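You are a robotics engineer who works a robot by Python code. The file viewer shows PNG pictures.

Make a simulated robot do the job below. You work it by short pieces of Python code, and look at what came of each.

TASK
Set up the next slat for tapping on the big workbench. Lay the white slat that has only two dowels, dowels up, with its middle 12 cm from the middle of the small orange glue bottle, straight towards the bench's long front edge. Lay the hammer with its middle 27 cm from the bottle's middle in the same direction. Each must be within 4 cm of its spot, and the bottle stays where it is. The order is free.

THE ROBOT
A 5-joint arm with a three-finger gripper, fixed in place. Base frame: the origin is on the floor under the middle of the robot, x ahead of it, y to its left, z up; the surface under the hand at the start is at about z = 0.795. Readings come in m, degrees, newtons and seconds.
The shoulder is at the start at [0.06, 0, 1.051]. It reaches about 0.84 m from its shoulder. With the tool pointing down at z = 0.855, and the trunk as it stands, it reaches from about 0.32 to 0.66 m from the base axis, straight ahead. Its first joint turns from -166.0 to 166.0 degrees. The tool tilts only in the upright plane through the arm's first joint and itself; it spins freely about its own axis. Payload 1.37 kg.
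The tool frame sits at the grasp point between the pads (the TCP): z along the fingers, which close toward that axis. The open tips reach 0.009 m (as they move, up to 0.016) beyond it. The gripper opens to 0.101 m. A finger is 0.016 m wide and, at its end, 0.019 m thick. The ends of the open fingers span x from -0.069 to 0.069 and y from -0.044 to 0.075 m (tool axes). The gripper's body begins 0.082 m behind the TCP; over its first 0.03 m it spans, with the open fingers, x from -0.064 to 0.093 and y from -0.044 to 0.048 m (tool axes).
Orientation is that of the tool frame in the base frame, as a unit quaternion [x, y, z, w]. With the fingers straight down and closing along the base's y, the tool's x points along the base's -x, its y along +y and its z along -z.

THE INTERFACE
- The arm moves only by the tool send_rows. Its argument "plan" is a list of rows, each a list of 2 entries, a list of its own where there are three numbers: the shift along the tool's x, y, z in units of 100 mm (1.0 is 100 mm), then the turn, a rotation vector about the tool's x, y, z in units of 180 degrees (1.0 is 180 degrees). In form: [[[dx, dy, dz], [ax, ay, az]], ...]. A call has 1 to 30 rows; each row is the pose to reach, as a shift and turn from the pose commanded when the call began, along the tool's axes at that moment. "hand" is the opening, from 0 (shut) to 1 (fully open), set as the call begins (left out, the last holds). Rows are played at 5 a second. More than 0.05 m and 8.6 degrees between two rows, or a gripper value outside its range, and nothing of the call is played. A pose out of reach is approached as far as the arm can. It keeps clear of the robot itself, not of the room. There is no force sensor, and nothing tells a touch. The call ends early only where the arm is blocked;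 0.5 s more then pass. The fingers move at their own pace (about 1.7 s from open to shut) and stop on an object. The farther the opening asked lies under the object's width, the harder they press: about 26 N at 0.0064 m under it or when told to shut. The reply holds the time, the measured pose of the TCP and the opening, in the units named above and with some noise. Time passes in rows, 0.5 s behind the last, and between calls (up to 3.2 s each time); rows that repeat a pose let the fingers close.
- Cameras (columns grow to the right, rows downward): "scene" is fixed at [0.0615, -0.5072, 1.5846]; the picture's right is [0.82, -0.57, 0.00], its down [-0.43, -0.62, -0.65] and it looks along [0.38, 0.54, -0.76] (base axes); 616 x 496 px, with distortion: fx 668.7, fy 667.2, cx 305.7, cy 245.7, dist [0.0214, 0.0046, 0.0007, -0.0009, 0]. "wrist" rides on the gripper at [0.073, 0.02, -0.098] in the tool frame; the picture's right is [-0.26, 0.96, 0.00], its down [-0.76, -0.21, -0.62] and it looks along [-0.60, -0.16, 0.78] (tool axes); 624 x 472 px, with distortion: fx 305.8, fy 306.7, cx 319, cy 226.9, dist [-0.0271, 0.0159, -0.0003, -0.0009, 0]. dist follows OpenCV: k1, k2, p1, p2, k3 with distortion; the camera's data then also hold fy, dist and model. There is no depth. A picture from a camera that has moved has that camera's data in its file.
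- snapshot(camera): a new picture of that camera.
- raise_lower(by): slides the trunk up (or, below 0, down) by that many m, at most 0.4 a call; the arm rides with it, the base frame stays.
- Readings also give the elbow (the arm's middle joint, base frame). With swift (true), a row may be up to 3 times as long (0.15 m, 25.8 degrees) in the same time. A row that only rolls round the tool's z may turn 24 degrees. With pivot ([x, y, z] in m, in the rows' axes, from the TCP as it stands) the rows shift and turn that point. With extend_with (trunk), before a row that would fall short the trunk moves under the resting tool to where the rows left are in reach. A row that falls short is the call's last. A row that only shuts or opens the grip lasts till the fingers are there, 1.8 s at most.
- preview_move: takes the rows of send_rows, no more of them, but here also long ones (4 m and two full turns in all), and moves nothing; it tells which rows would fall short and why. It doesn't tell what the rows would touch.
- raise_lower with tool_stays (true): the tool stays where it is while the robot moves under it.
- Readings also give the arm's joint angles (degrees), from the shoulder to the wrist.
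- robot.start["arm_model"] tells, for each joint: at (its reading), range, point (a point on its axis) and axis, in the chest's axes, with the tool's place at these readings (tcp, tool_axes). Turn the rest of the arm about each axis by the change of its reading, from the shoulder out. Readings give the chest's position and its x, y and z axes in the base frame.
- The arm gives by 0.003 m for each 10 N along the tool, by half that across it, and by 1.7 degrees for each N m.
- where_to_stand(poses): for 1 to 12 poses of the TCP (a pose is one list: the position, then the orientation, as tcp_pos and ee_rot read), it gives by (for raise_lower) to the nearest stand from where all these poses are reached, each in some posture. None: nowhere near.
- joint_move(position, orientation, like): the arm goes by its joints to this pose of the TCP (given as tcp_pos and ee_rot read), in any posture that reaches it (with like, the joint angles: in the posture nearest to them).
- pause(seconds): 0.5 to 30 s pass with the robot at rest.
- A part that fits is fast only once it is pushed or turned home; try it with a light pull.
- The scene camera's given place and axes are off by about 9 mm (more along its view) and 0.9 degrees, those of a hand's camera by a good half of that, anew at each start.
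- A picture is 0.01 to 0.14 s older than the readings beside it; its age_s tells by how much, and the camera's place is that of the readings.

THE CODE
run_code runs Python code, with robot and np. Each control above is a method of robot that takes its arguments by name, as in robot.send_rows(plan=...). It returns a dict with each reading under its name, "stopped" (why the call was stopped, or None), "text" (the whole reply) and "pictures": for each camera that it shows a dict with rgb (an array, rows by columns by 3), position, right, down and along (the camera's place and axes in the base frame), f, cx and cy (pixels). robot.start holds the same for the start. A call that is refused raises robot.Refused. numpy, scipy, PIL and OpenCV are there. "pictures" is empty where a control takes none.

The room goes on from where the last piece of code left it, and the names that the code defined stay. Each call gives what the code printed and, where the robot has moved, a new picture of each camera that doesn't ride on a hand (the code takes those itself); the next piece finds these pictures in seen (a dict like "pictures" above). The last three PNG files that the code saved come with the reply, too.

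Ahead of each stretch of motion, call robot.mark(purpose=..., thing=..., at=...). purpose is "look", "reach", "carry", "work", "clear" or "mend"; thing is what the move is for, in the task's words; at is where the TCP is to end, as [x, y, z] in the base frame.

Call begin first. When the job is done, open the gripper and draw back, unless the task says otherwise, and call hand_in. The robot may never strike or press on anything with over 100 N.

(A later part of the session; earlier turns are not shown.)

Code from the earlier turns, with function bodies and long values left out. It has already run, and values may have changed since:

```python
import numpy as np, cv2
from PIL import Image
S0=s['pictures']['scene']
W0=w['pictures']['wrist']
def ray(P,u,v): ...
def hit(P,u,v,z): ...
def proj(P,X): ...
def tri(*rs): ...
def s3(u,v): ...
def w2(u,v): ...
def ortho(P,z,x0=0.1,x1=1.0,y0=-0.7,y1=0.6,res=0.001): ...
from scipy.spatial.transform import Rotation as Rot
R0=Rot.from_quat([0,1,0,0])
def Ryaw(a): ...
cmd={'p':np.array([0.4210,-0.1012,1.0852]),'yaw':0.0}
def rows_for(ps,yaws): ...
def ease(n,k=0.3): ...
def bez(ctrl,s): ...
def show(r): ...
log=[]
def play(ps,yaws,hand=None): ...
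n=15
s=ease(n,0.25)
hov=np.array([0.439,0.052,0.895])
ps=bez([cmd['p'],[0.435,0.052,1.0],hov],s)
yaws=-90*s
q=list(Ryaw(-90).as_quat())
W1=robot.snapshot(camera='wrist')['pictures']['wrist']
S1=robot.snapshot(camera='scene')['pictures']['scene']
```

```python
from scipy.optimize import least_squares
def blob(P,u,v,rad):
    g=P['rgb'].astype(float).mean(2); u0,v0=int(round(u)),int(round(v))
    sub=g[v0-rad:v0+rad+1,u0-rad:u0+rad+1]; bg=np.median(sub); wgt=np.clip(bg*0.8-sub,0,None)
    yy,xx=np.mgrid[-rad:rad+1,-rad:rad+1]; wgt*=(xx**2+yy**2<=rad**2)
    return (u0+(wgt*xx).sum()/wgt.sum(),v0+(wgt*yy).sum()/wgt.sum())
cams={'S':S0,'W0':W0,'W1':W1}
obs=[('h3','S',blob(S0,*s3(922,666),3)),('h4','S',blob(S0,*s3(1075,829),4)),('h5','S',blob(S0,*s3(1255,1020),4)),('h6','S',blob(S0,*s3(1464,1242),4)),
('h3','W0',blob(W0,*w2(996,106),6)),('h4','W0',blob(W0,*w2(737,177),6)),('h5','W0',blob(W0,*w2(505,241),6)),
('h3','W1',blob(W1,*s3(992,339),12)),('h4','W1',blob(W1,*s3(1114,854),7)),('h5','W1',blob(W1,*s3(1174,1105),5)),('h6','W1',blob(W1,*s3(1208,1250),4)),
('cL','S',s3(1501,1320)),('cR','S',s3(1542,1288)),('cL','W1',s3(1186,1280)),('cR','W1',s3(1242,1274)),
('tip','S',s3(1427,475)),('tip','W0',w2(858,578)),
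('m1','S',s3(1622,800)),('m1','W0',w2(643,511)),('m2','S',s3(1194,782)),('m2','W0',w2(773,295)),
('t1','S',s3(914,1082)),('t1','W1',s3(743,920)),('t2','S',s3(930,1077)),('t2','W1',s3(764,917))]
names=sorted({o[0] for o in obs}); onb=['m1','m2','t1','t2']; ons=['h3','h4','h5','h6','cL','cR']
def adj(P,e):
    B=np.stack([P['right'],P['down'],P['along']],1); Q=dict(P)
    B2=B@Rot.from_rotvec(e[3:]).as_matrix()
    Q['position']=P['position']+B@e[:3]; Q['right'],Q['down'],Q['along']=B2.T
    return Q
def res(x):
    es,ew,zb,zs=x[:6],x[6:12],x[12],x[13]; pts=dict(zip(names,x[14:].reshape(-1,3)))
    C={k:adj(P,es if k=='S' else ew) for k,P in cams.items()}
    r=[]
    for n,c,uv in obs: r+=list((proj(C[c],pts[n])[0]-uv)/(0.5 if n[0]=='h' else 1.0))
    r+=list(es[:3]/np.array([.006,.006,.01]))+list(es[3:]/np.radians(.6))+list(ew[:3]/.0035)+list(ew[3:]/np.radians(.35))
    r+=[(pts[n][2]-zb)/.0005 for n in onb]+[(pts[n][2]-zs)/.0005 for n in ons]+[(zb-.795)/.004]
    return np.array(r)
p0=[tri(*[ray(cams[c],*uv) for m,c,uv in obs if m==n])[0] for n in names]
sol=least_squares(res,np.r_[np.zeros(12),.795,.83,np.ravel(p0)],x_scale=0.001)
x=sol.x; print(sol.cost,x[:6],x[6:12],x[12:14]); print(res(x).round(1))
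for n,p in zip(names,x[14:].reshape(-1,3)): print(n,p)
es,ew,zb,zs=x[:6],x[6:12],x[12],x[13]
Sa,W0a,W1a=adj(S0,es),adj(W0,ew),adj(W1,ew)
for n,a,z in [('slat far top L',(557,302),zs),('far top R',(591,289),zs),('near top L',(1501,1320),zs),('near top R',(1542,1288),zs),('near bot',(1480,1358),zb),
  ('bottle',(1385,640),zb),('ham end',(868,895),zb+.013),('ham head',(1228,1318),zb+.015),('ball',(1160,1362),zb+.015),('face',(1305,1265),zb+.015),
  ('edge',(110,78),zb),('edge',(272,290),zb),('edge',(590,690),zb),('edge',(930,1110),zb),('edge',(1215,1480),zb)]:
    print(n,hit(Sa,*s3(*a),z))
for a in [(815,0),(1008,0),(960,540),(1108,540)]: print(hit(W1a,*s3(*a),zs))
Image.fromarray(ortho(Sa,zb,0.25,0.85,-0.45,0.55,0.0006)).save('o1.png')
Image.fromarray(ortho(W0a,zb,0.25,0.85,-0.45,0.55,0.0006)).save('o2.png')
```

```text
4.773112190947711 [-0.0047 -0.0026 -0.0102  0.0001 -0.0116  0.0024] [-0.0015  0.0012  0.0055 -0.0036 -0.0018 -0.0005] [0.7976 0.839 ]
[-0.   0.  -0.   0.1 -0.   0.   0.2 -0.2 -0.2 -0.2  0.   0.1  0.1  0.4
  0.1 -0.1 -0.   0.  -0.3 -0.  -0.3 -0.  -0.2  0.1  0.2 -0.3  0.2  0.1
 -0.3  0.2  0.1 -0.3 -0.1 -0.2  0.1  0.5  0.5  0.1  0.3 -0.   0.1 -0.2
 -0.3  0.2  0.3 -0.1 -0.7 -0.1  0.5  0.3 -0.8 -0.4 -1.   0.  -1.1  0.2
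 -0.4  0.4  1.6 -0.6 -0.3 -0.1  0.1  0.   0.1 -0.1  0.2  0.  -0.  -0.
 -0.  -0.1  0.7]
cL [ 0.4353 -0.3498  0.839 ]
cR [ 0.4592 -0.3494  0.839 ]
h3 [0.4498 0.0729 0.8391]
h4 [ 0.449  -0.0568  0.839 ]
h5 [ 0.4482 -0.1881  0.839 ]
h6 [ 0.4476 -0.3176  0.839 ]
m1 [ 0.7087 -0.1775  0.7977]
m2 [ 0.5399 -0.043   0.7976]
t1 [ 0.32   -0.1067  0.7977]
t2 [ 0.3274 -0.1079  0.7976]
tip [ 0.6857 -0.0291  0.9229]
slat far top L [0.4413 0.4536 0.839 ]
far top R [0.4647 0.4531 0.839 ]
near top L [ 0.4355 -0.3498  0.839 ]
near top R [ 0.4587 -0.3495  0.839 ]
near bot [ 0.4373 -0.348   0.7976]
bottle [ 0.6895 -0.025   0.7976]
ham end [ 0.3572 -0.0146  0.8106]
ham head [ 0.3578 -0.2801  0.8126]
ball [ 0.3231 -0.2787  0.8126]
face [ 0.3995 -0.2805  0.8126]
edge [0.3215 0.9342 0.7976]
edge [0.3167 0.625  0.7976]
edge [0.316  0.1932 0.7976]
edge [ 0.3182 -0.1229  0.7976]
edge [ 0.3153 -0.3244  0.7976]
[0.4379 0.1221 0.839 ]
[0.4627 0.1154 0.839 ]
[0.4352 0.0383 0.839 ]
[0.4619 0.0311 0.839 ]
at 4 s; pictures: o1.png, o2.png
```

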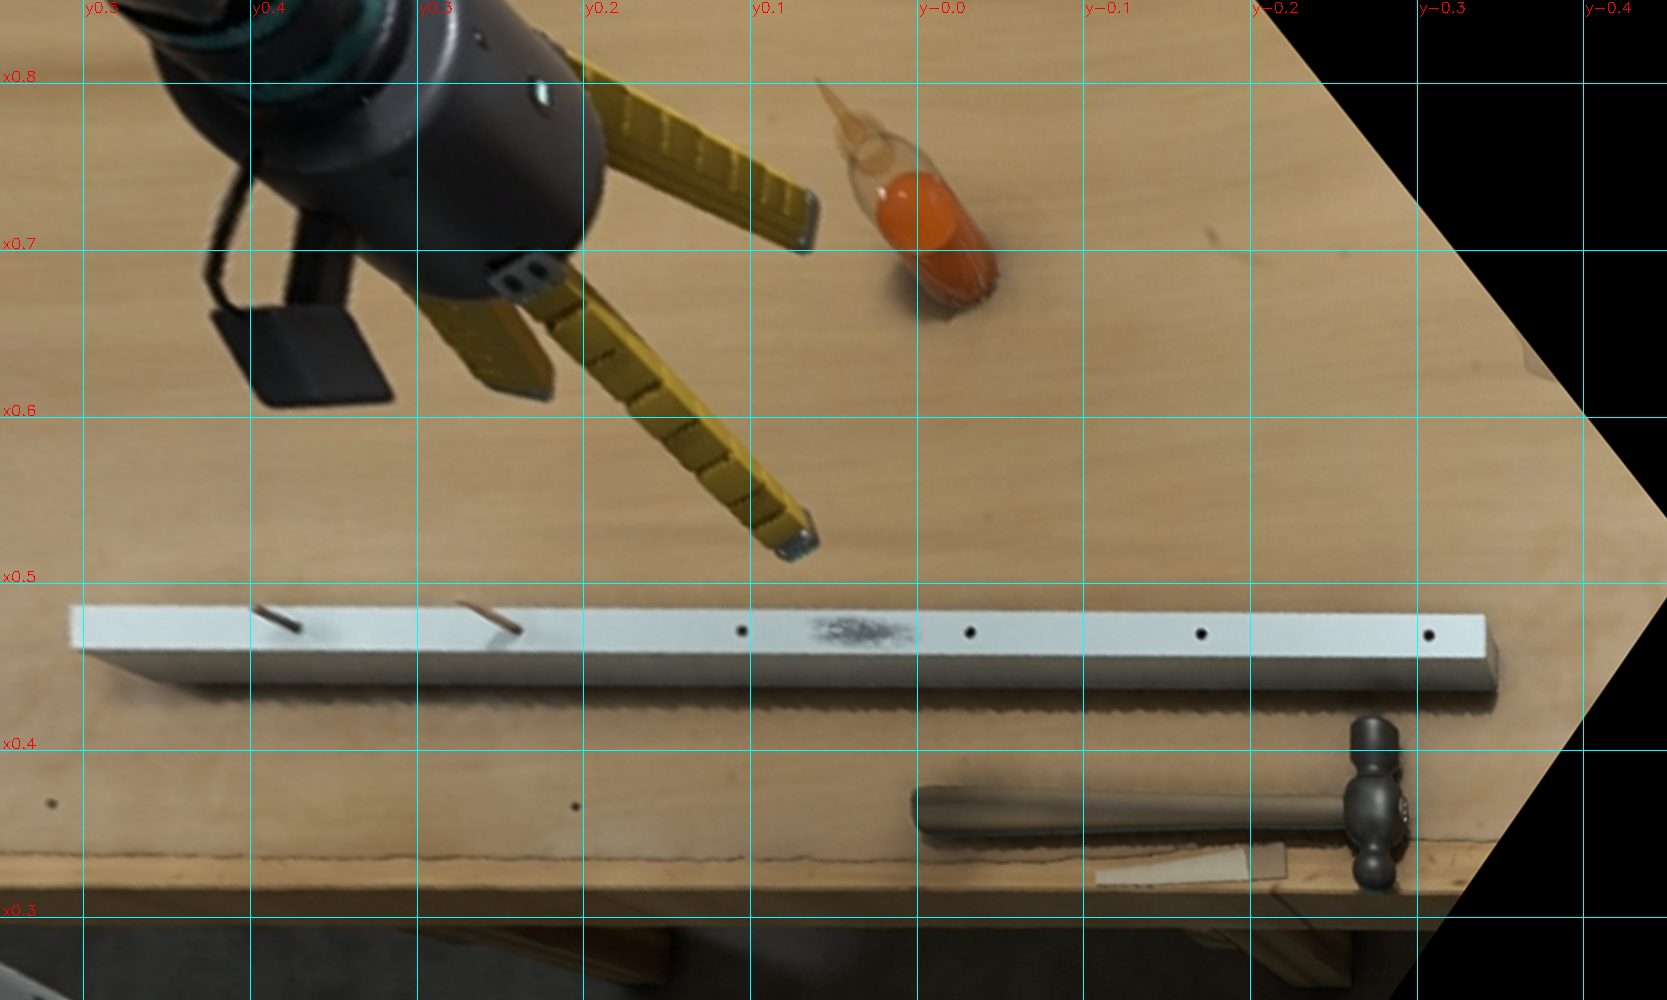

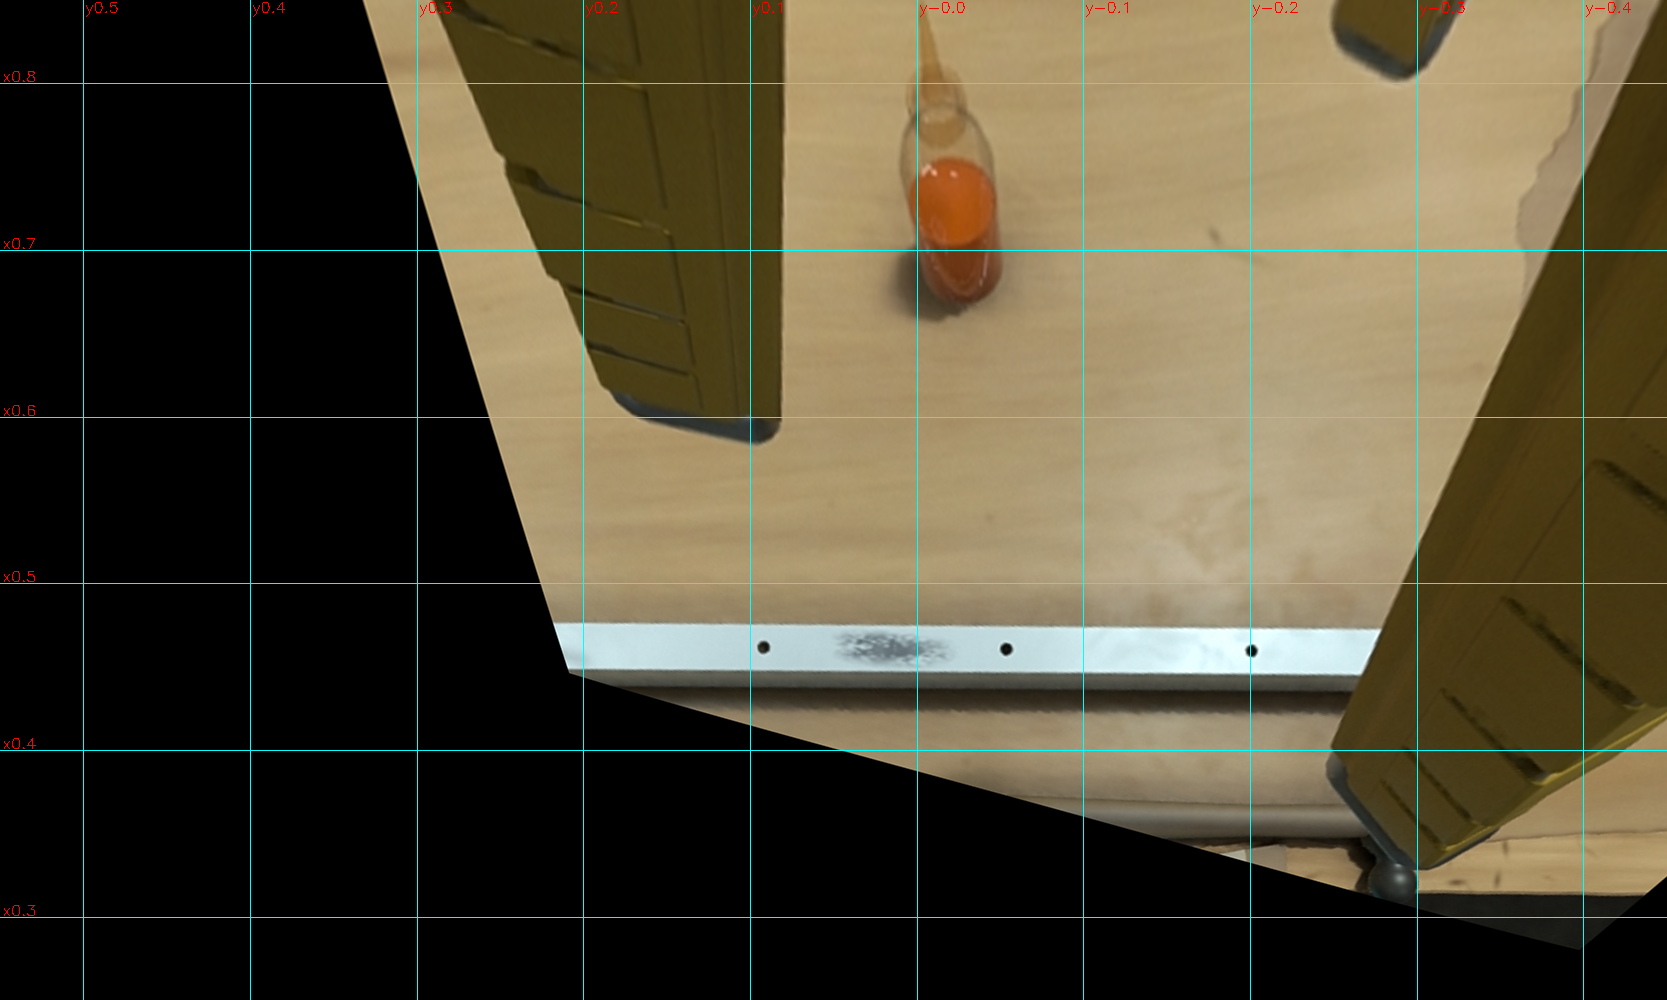

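```python
for n,a in [('near inner',(745,365)),('near outer',(580,218)),('far inner',(943,835)),('far other',(845,820)),('single inner',(1277,505)),('single outer',(1460,458))]:
    print(n,hit(W1a,*s3(*a),0.883),hit(W1,*s3(*a),0.883))
S1a=adj(S1,es)
for n,a in [('near',(832,605)),('far',(937,718)),('single',(1015,595))]: print(n,hit(S1a,*s3(*a),0.883))
```

```text
near inner [0.4236 0.0917 0.883 ] [0.4255 0.0949 0.883 ]
near outer [0.4129 0.111  0.883 ] [0.4144 0.1148 0.883 ]
far inner [0.424  0.0078 0.883 ] [0.426  0.0087 0.883 ]
far other [0.409  0.0157 0.883 ] [0.4106 0.0168 0.883 ]
single inner [0.4827 0.057  0.883 ] [0.4865 0.0591 0.883 ]
single outer [0.5054 0.0578 0.883 ] [0.5099 0.0599 0.883 ]
near [0.4141 0.0991 0.883 ]
far [0.4137 0.0074 0.883 ]
single [0.4927 0.0522 0.883 ]
at 4 s; pictures: none, as the robot has not moved
```

```python
g=np.array([0.4385,0.051,0.821])
s=ease(5,0.35); r=play(bez([cmd['p'],g],s),[-90.3]*5)
r=play([g],[-90.3],hand=0.0)
def pics(tag):
    W=robot.snapshot(camera='wrist')['pictures']['wrist']; S=robot.snapshot(camera='scene')['pictures']['scene']
    Image.fromarray(S['rgb']).resize((1848,1488),Image.LANCZOS).save('s%s.png'%tag)
    Image.fromarray(W['rgb']).resize((1248,944),Image.LANCZOS).save('w%s.png'%tag)
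    return adj(S,es),adj(W,ew)
S2,W2=pics(2)
```

```text
time_s: 5.4
tcp_pos: [0.4403, 0.0523, 0.8194]
ee_rot: [0.709, 0.705, -0.003, -0.002]
grip_width: 0.0745
joint angles: [-7.6, 41.1, 0.0, 115.8, 0.0, 23.4, 98.0]
elbow: [0.3068, 0.0316, 1.2811]
joints allow a turn about the tool's z of: [70.0, -270.0]
trunk travel left (down, up): [-0.45, 0.14]
chest position: [0.0, 0.0006, 1.0519]
chest axes: [[1.0, 0.0, -0.0001], [0.0, 1.0, -0.0008], [0.0001, 0.0008, 1.0]]
time_s: 7.5
tcp_pos: [0.4396, 0.0521, 0.82]
ee_rot: [0.708, 0.707, 0.001, 0.001]
grip_width: 0.0292
joint angles: [-7.6, 40.7, 0.0, 116.0, 0.0, 23.1, 97.7]
elbow: [0.3049, 0.0298, 1.2813]
joints allow a turn about the tool's z of: [70.0, -270.0]
trunk travel left (down, up): [-0.45, 0.14]
chest position: [-0.0001, 0.0006, 1.0519]
chest axes: [[1.0, 0.0, 0.0], [0.0, 1.0, -0.0009], [0.0, 0.0009, 1.0]]
at 8 s; pictures: scene, s2.png, w2.png
```

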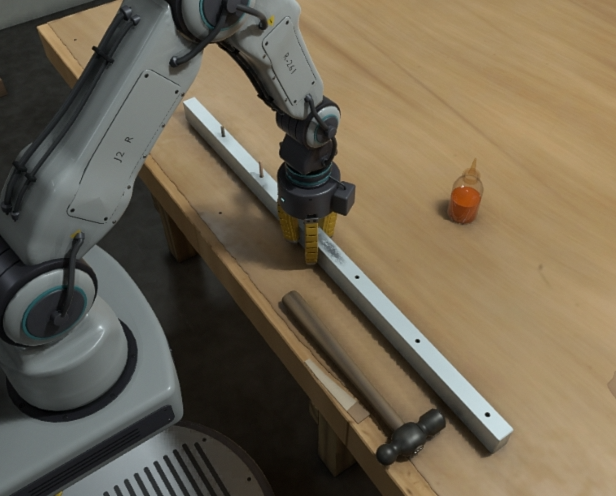

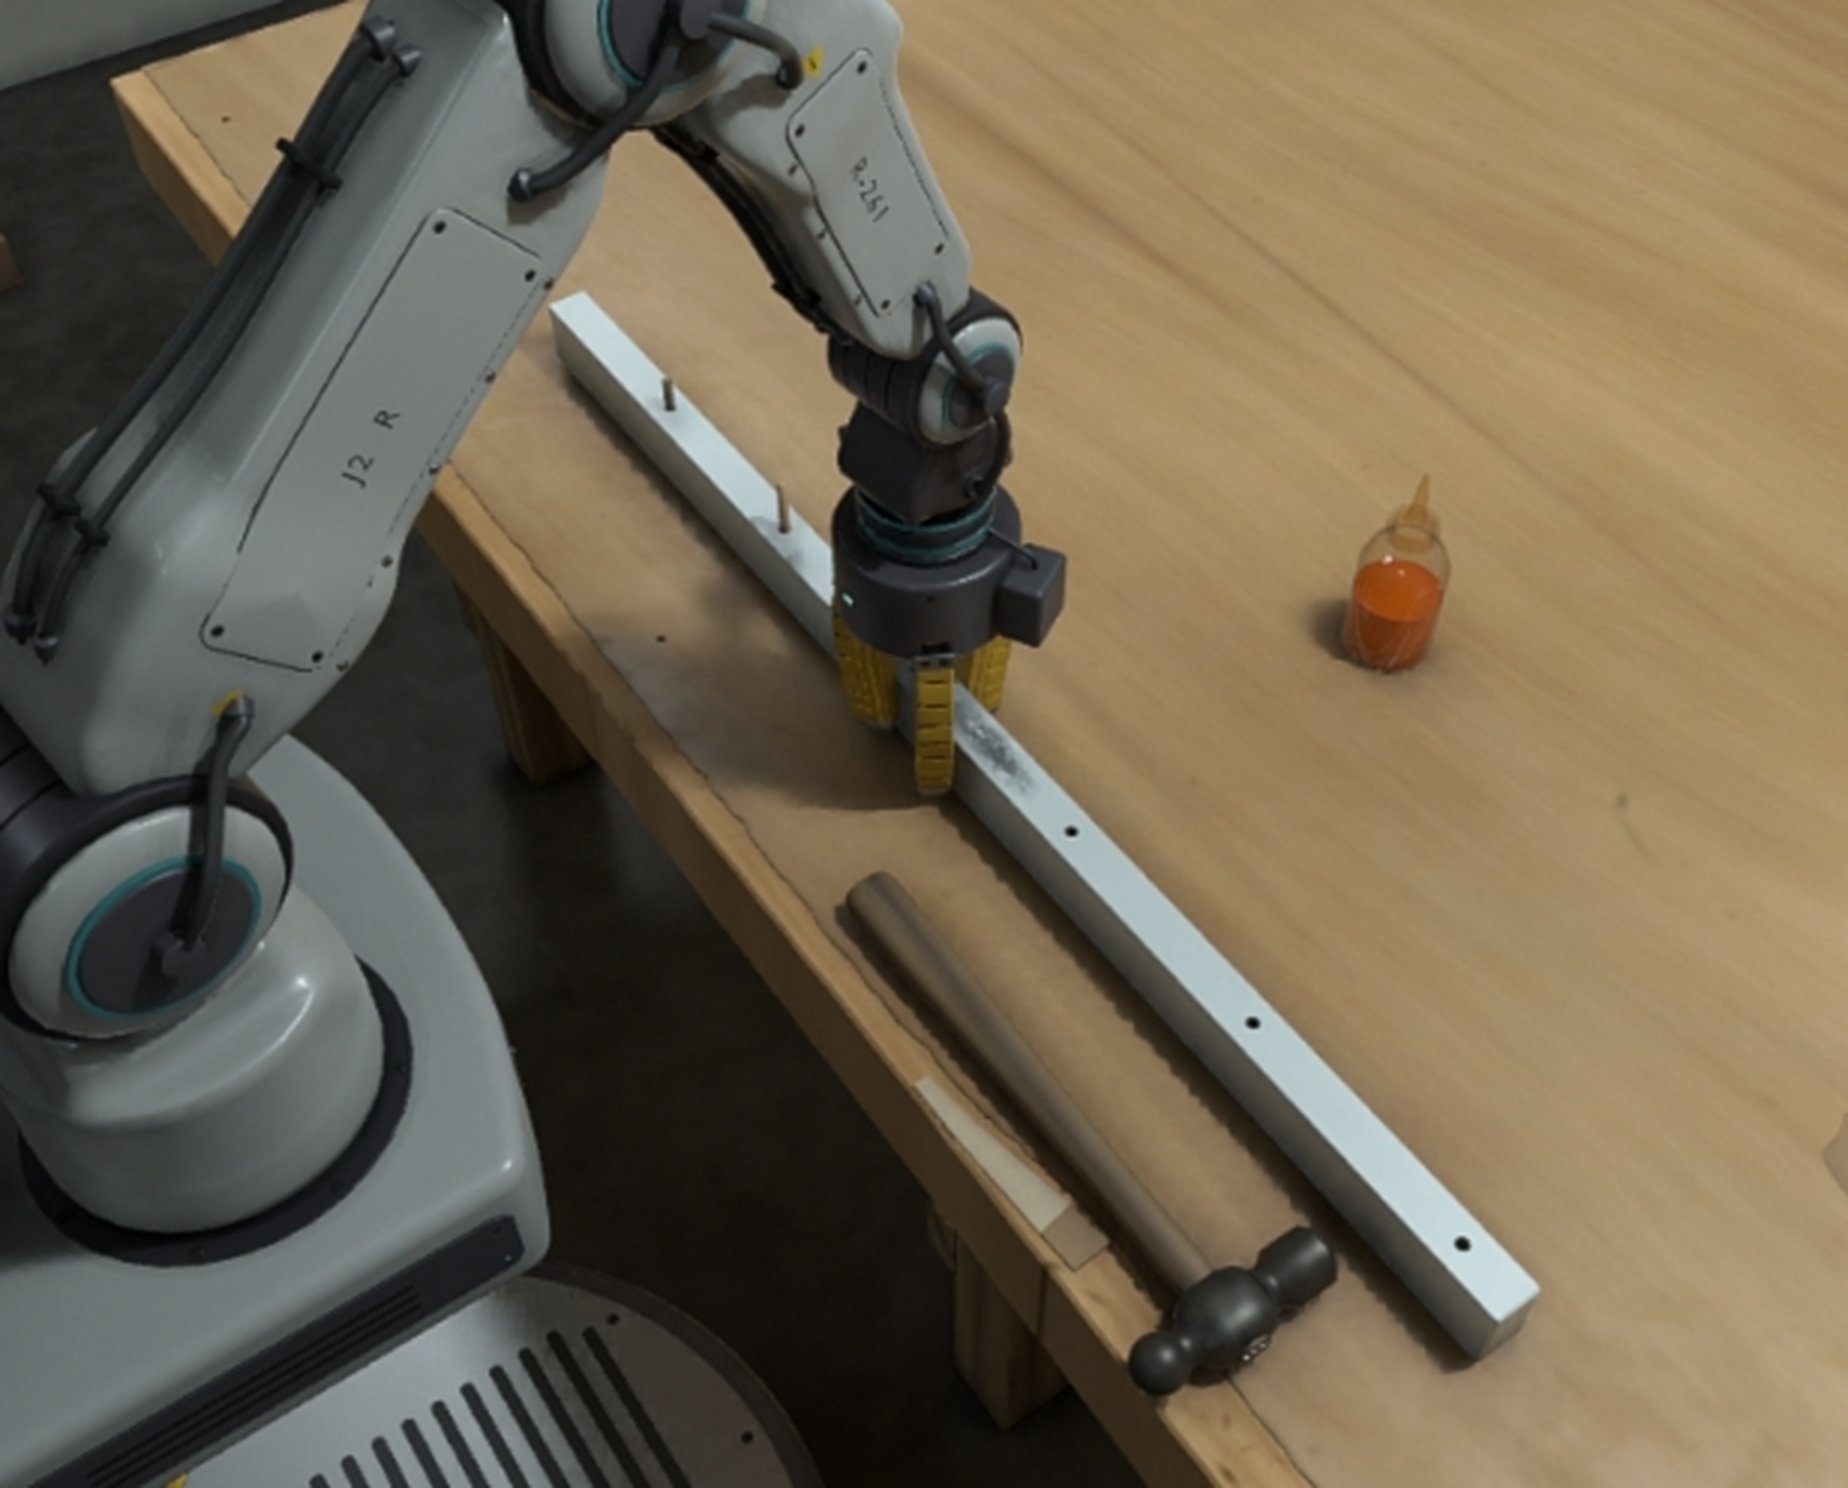

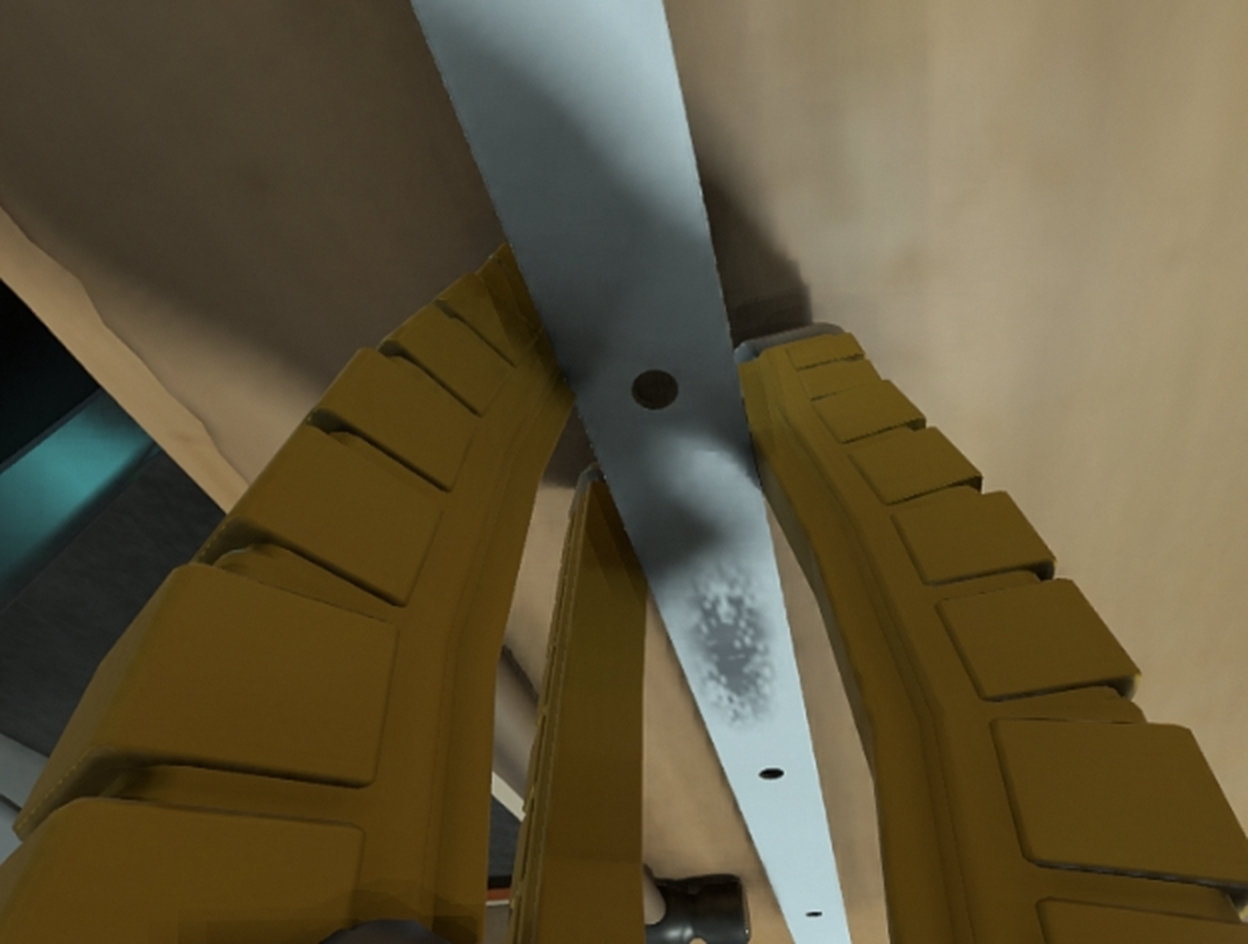

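```python
print('hole3 now',hit(W2,*w2(655,389),zs),'hole4',hit(W2,*w2(771,773),zs))
pl=g+np.array([0.1205,-0.080,0.0])
robot.mark(purpose='carry',thing='white slat with two dowels',at=[float(v) for v in pl])
s=ease(14,0.35)
ps=bez([g,g+[0,0,0.06],g+[0.01,-0.005,0.06],pl+[0,0,0.06],pl+[0,0,0.022]],s)
print(ps)
r=play(ps,-90.3+0.3*s)
S3,W3=pics(3)
```

```text
hole3 now [0.4457 0.0728 0.839 ] hole4 [ 0.4456 -0.0577  0.839 ]
[[ 0.4385  0.051   0.8232]
 [ 0.4386  0.0509  0.8297]
 [ 0.4393  0.0505  0.8405]
 [ 0.4427  0.0484  0.8551]
 [ 0.4543  0.041   0.8683]
 [ 0.4713  0.0298  0.874 ]
 [ 0.4889  0.0182  0.8751]
 [ 0.5065  0.0064  0.8737]
 [ 0.5238 -0.0052  0.8704]
 [ 0.5393 -0.0157  0.8651]
 [ 0.5505 -0.0232  0.8585]
 [ 0.5569 -0.0276  0.8511]
 [ 0.5589 -0.0289  0.8451]
 [ 0.559  -0.029   0.843 ]]
time_s: 10.8
tcp_pos: [0.5586, -0.0281, 0.8416]
ee_rot: [0.708, 0.707, 0.0, -0.001]
grip_width: 0.0287
joint angles: [3.4, 51.4, 0.0, 82.4, 0.0, 46.3, 86.7]
elbow: [0.3432, -0.0162, 1.2331]
joints allow a turn about the tool's z of: [80.0, -250.0]
trunk travel left (down, up): [-0.45, 0.14]
chest position: [0.0002, 0.0006, 1.0511]
chest axes: [[1.0, 0.0, -0.0007], [0.0, 1.0, -0.0006], [0.0007, 0.0006, 1.0]]
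at 11 s; pictures: scene, s3.png, w3.png
```

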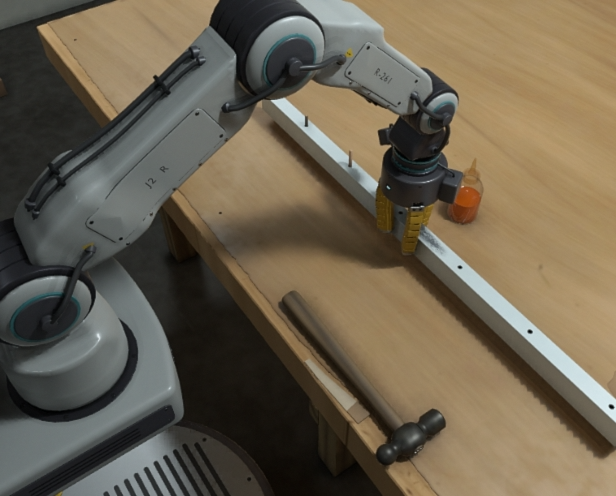

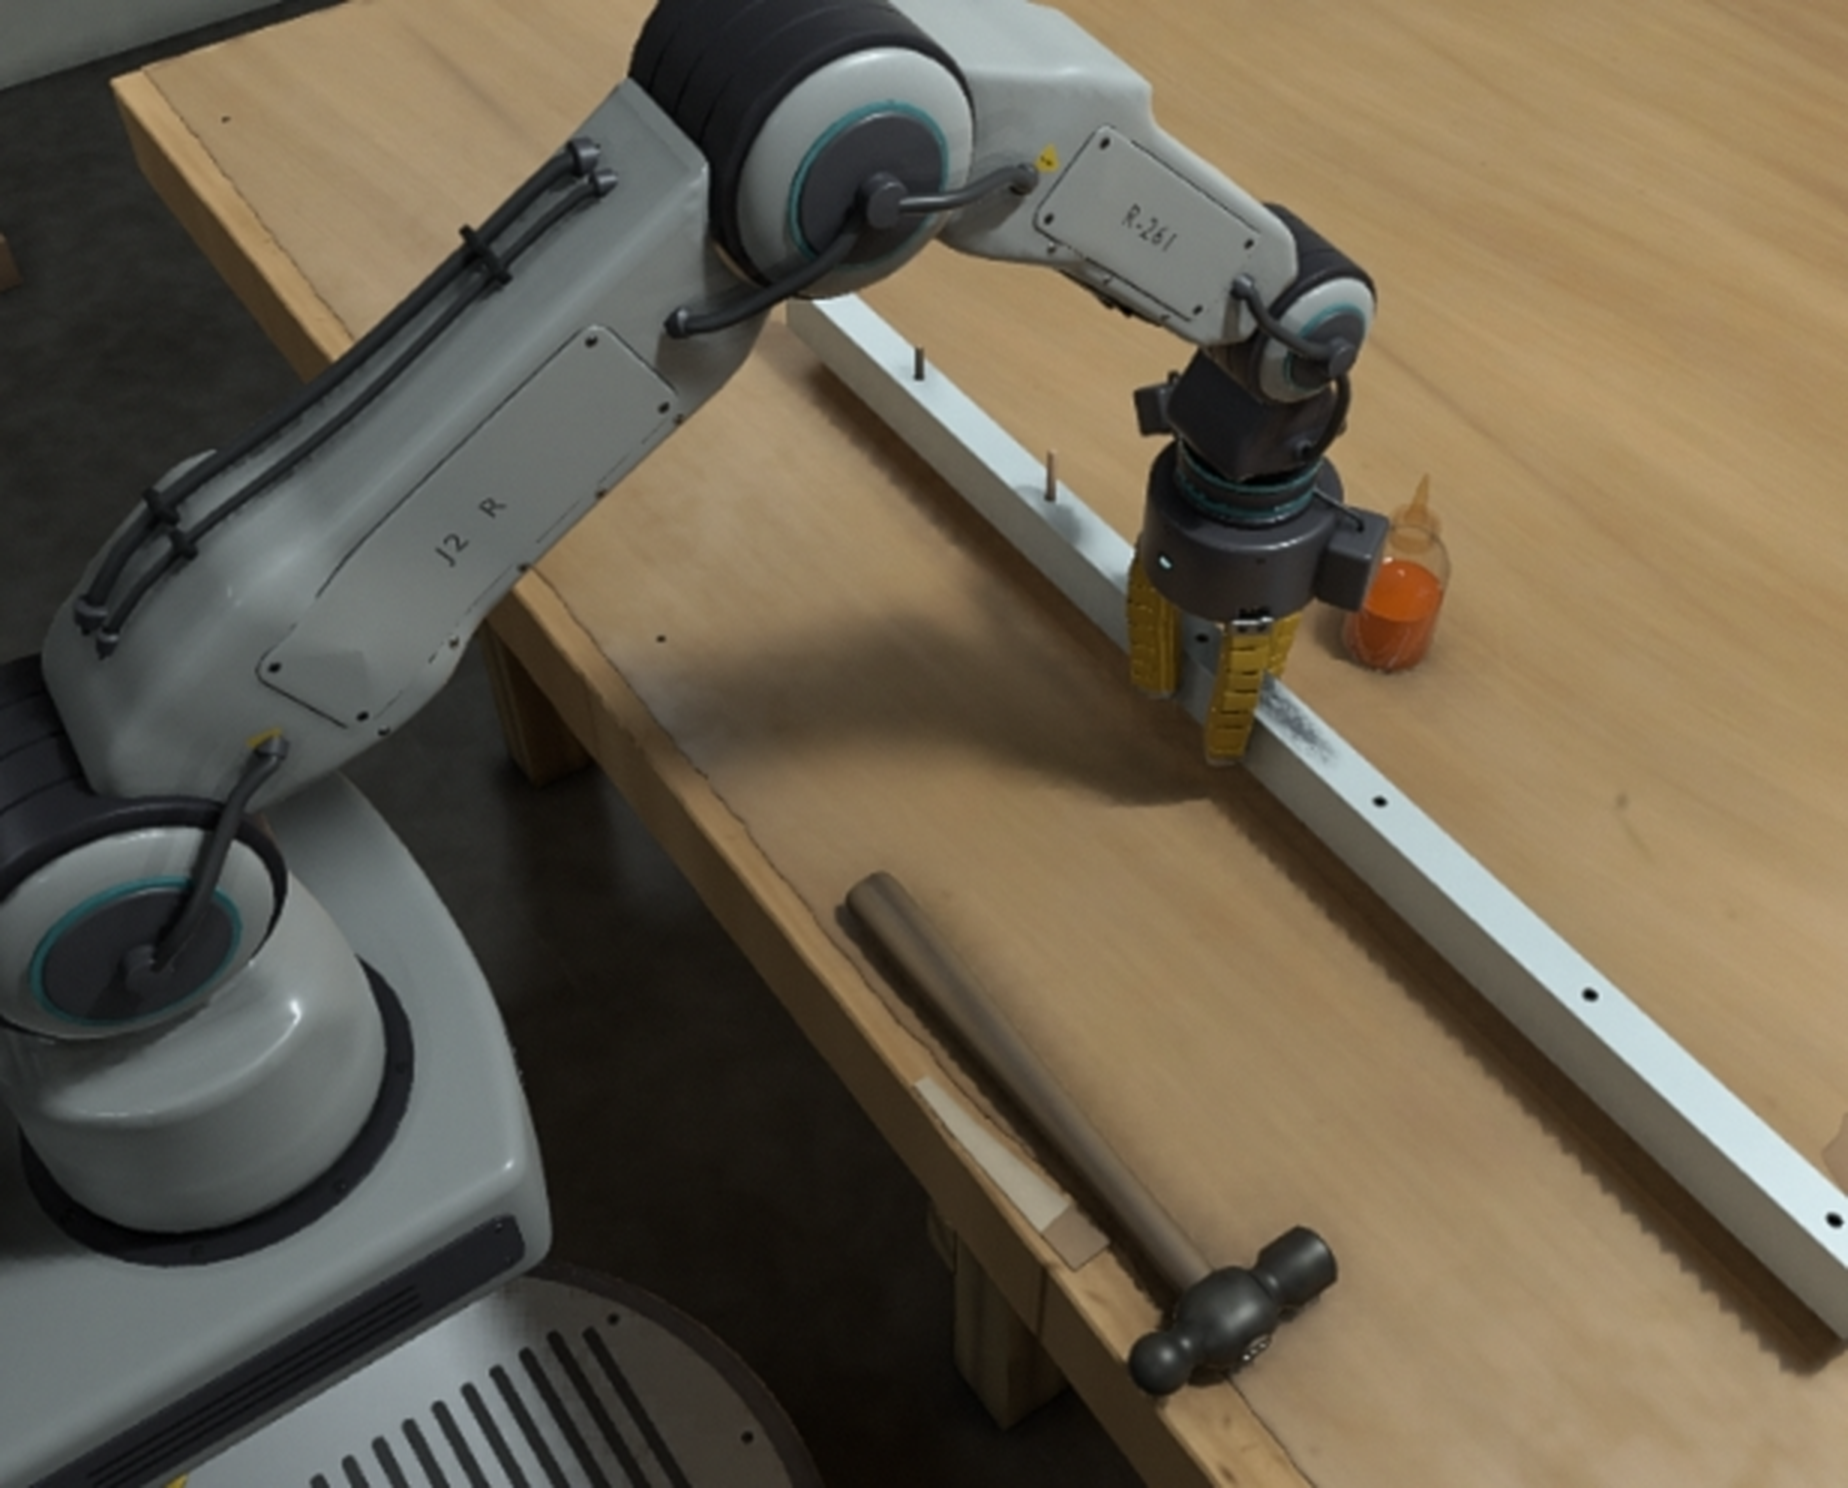

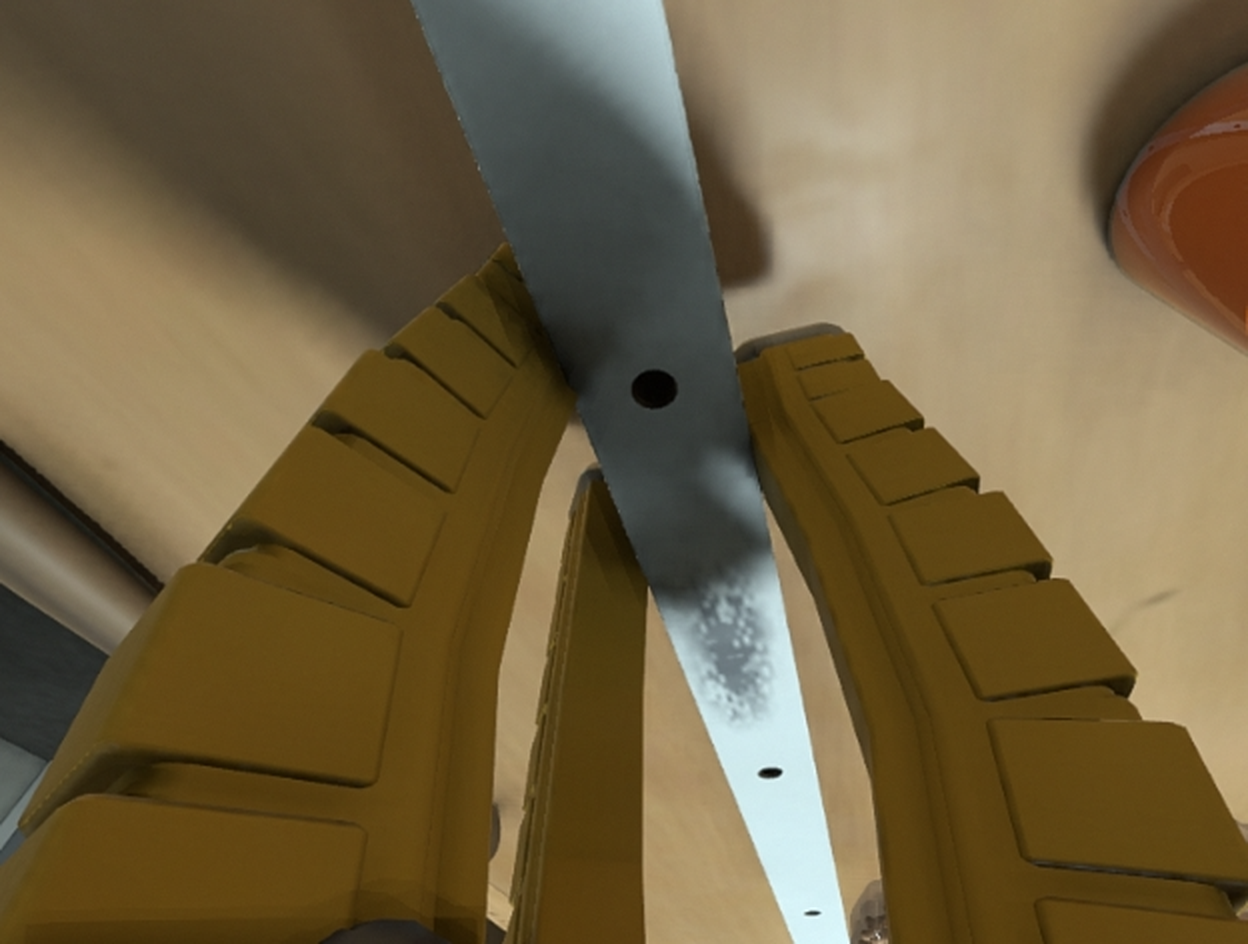

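```python
for a in [(872,880),(852,920),(888,900),(860,943),(1240,822)]: print(a,hit(W3,*w2(*a),zb))
print('hole3',hit(W3,*w2(654,388),zs+0.0215),'hole4',hit(W3,*w2(770,772),zs+.0215))
print('bottle edge',hit(W3,*w2(1112,235),zb+.003))
c=W3['rgb'][400:472,380:480]; Image.fromarray(c).resize((1000,720),Image.BICUBIC).save('c1.png')
Image.fromarray(ortho(W1a,zb,0.25,0.9,-0.9,0.1,0.001)).save('o1.png')
Image.fromarray(ortho(W3,zb,0.25,0.9,-0.9,0.1,0.001)).save('o2.png')
```

```text
(872, 880) [ 0.6002 -0.4581  0.7976]
(852, 920) [ 0.5827 -0.5456  0.7976]
(888, 900) [ 0.6099 -0.504   0.7976]
(860, 943) [ 0.5857 -0.6118  0.7976]
(1240, 822) [ 0.8032 -0.4117  0.7976]
hole3 [ 0.5656 -0.0071  0.8605] hole4 [ 0.5652 -0.135   0.8605]
bottle edge [ 0.6654 -0.0324  0.8006]
at 11 s; pictures: c1.png, o1.png, o2.png
```

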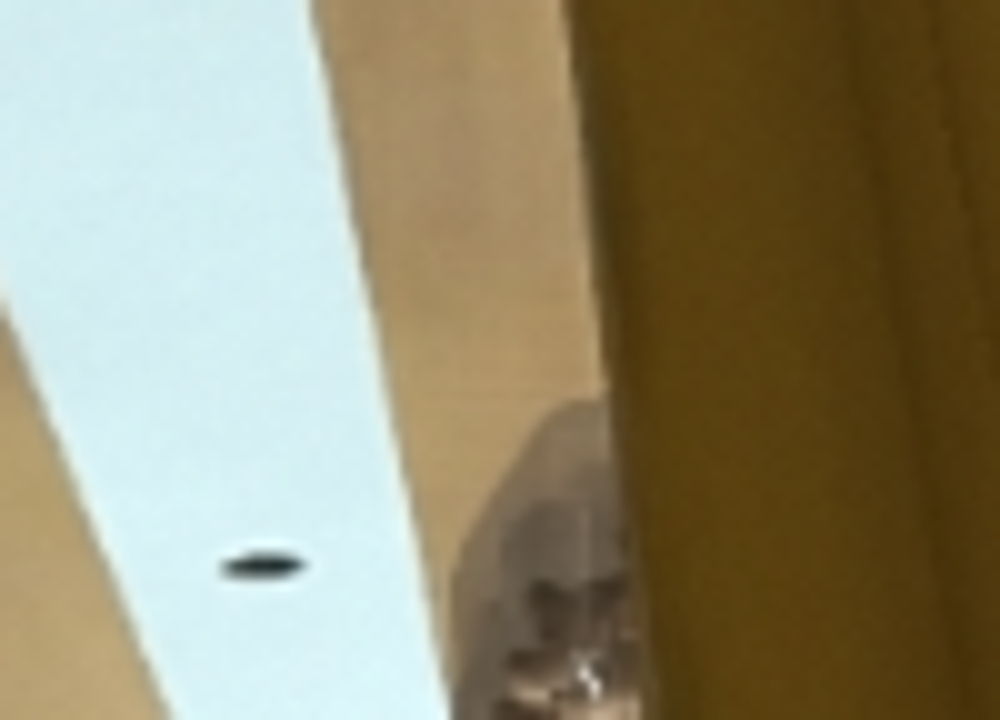

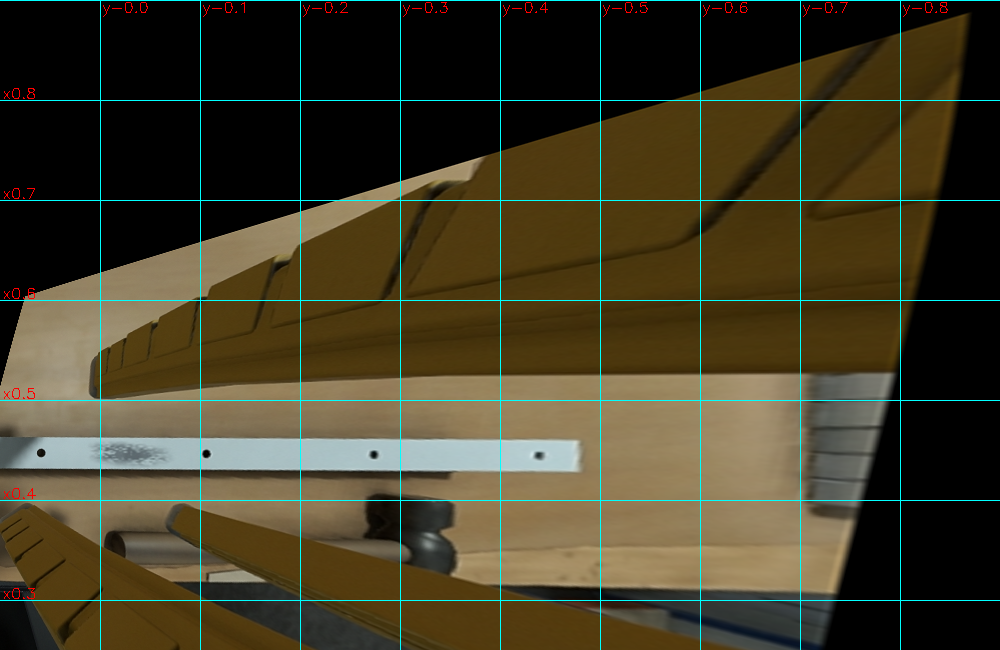

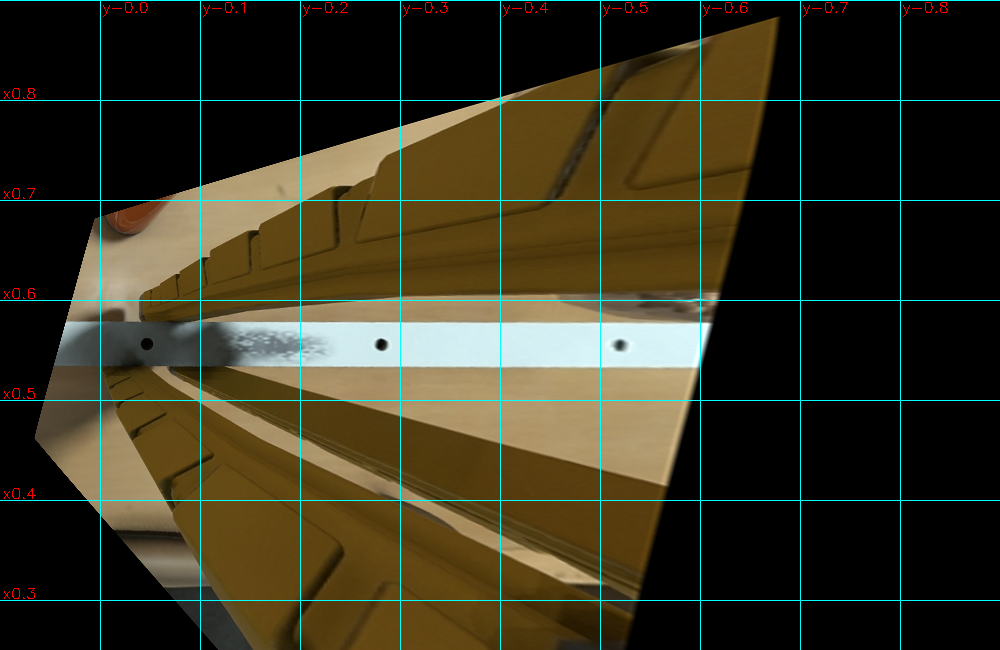

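```python
pl=np.array([0.560,-0.029,0.8208])
r=play(bez([cmd['p'],pl],ease(4,0.4)),[-90]*4)
robot.mark(purpose='clear',thing='white slat with two dowels',at=[0.56,-0.029,0.885])
r=play([pl],[-90],hand=0.68)
S4,W4=pics(4)
print('hole3',hit(W4,*blob(W4,*w2(654,388),18),zs))
Image.fromarray(ortho(S4,zb+0.014,0.28,0.48,-0.34,0.04,0.00025)).save('o1.png')
```

```text
time_s: 11.9
tcp_pos: [0.5616, -0.0312, 0.8201]
ee_rot: [0.708, 0.707, 0.0, -0.001]
grip_width: 0.0287
joint angles: [3.6, 54.0, 0.0, 81.9, 0.0, 44.2, 86.5]
elbow: [0.3534, -0.0176, 1.2197]
joints allow a turn about the tool's z of: [80.0, -250.0]
trunk travel left (down, up): [-0.45, 0.14]
chest position: [-0.0001, 0.0006, 1.0512]
chest axes: [[1.0, 0.0, -0.0004], [0.0, 1.0, -0.0006], [0.0004, 0.0006, 1.0]]
time_s: 12.8
tcp_pos: [0.562, -0.0301, 0.819]
ee_rot: [0.708, 0.707, 0.0, -0.001]
grip_width: 0.0678
joint angles: [3.5, 54.2, 0.0, 81.8, 0.0, 44.1, 86.6]
elbow: [0.3551, -0.0212, 1.2193]
joints allow a turn about the tool's z of: [80.0, -250.0]
trunk travel left (down, up): [-0.45, 0.14]
chest position: [-0.0001, 0.0005, 1.0511]
chest axes: [[1.0, 0.0, -0.0004], [0.0, 1.0, -0.0006], [0.0004, 0.0006, 1.0]]
hole3 [ 0.5675 -0.0111  0.839 ]
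at 13 s; pictures: scene, s4.png, w4.png, o1.png
```

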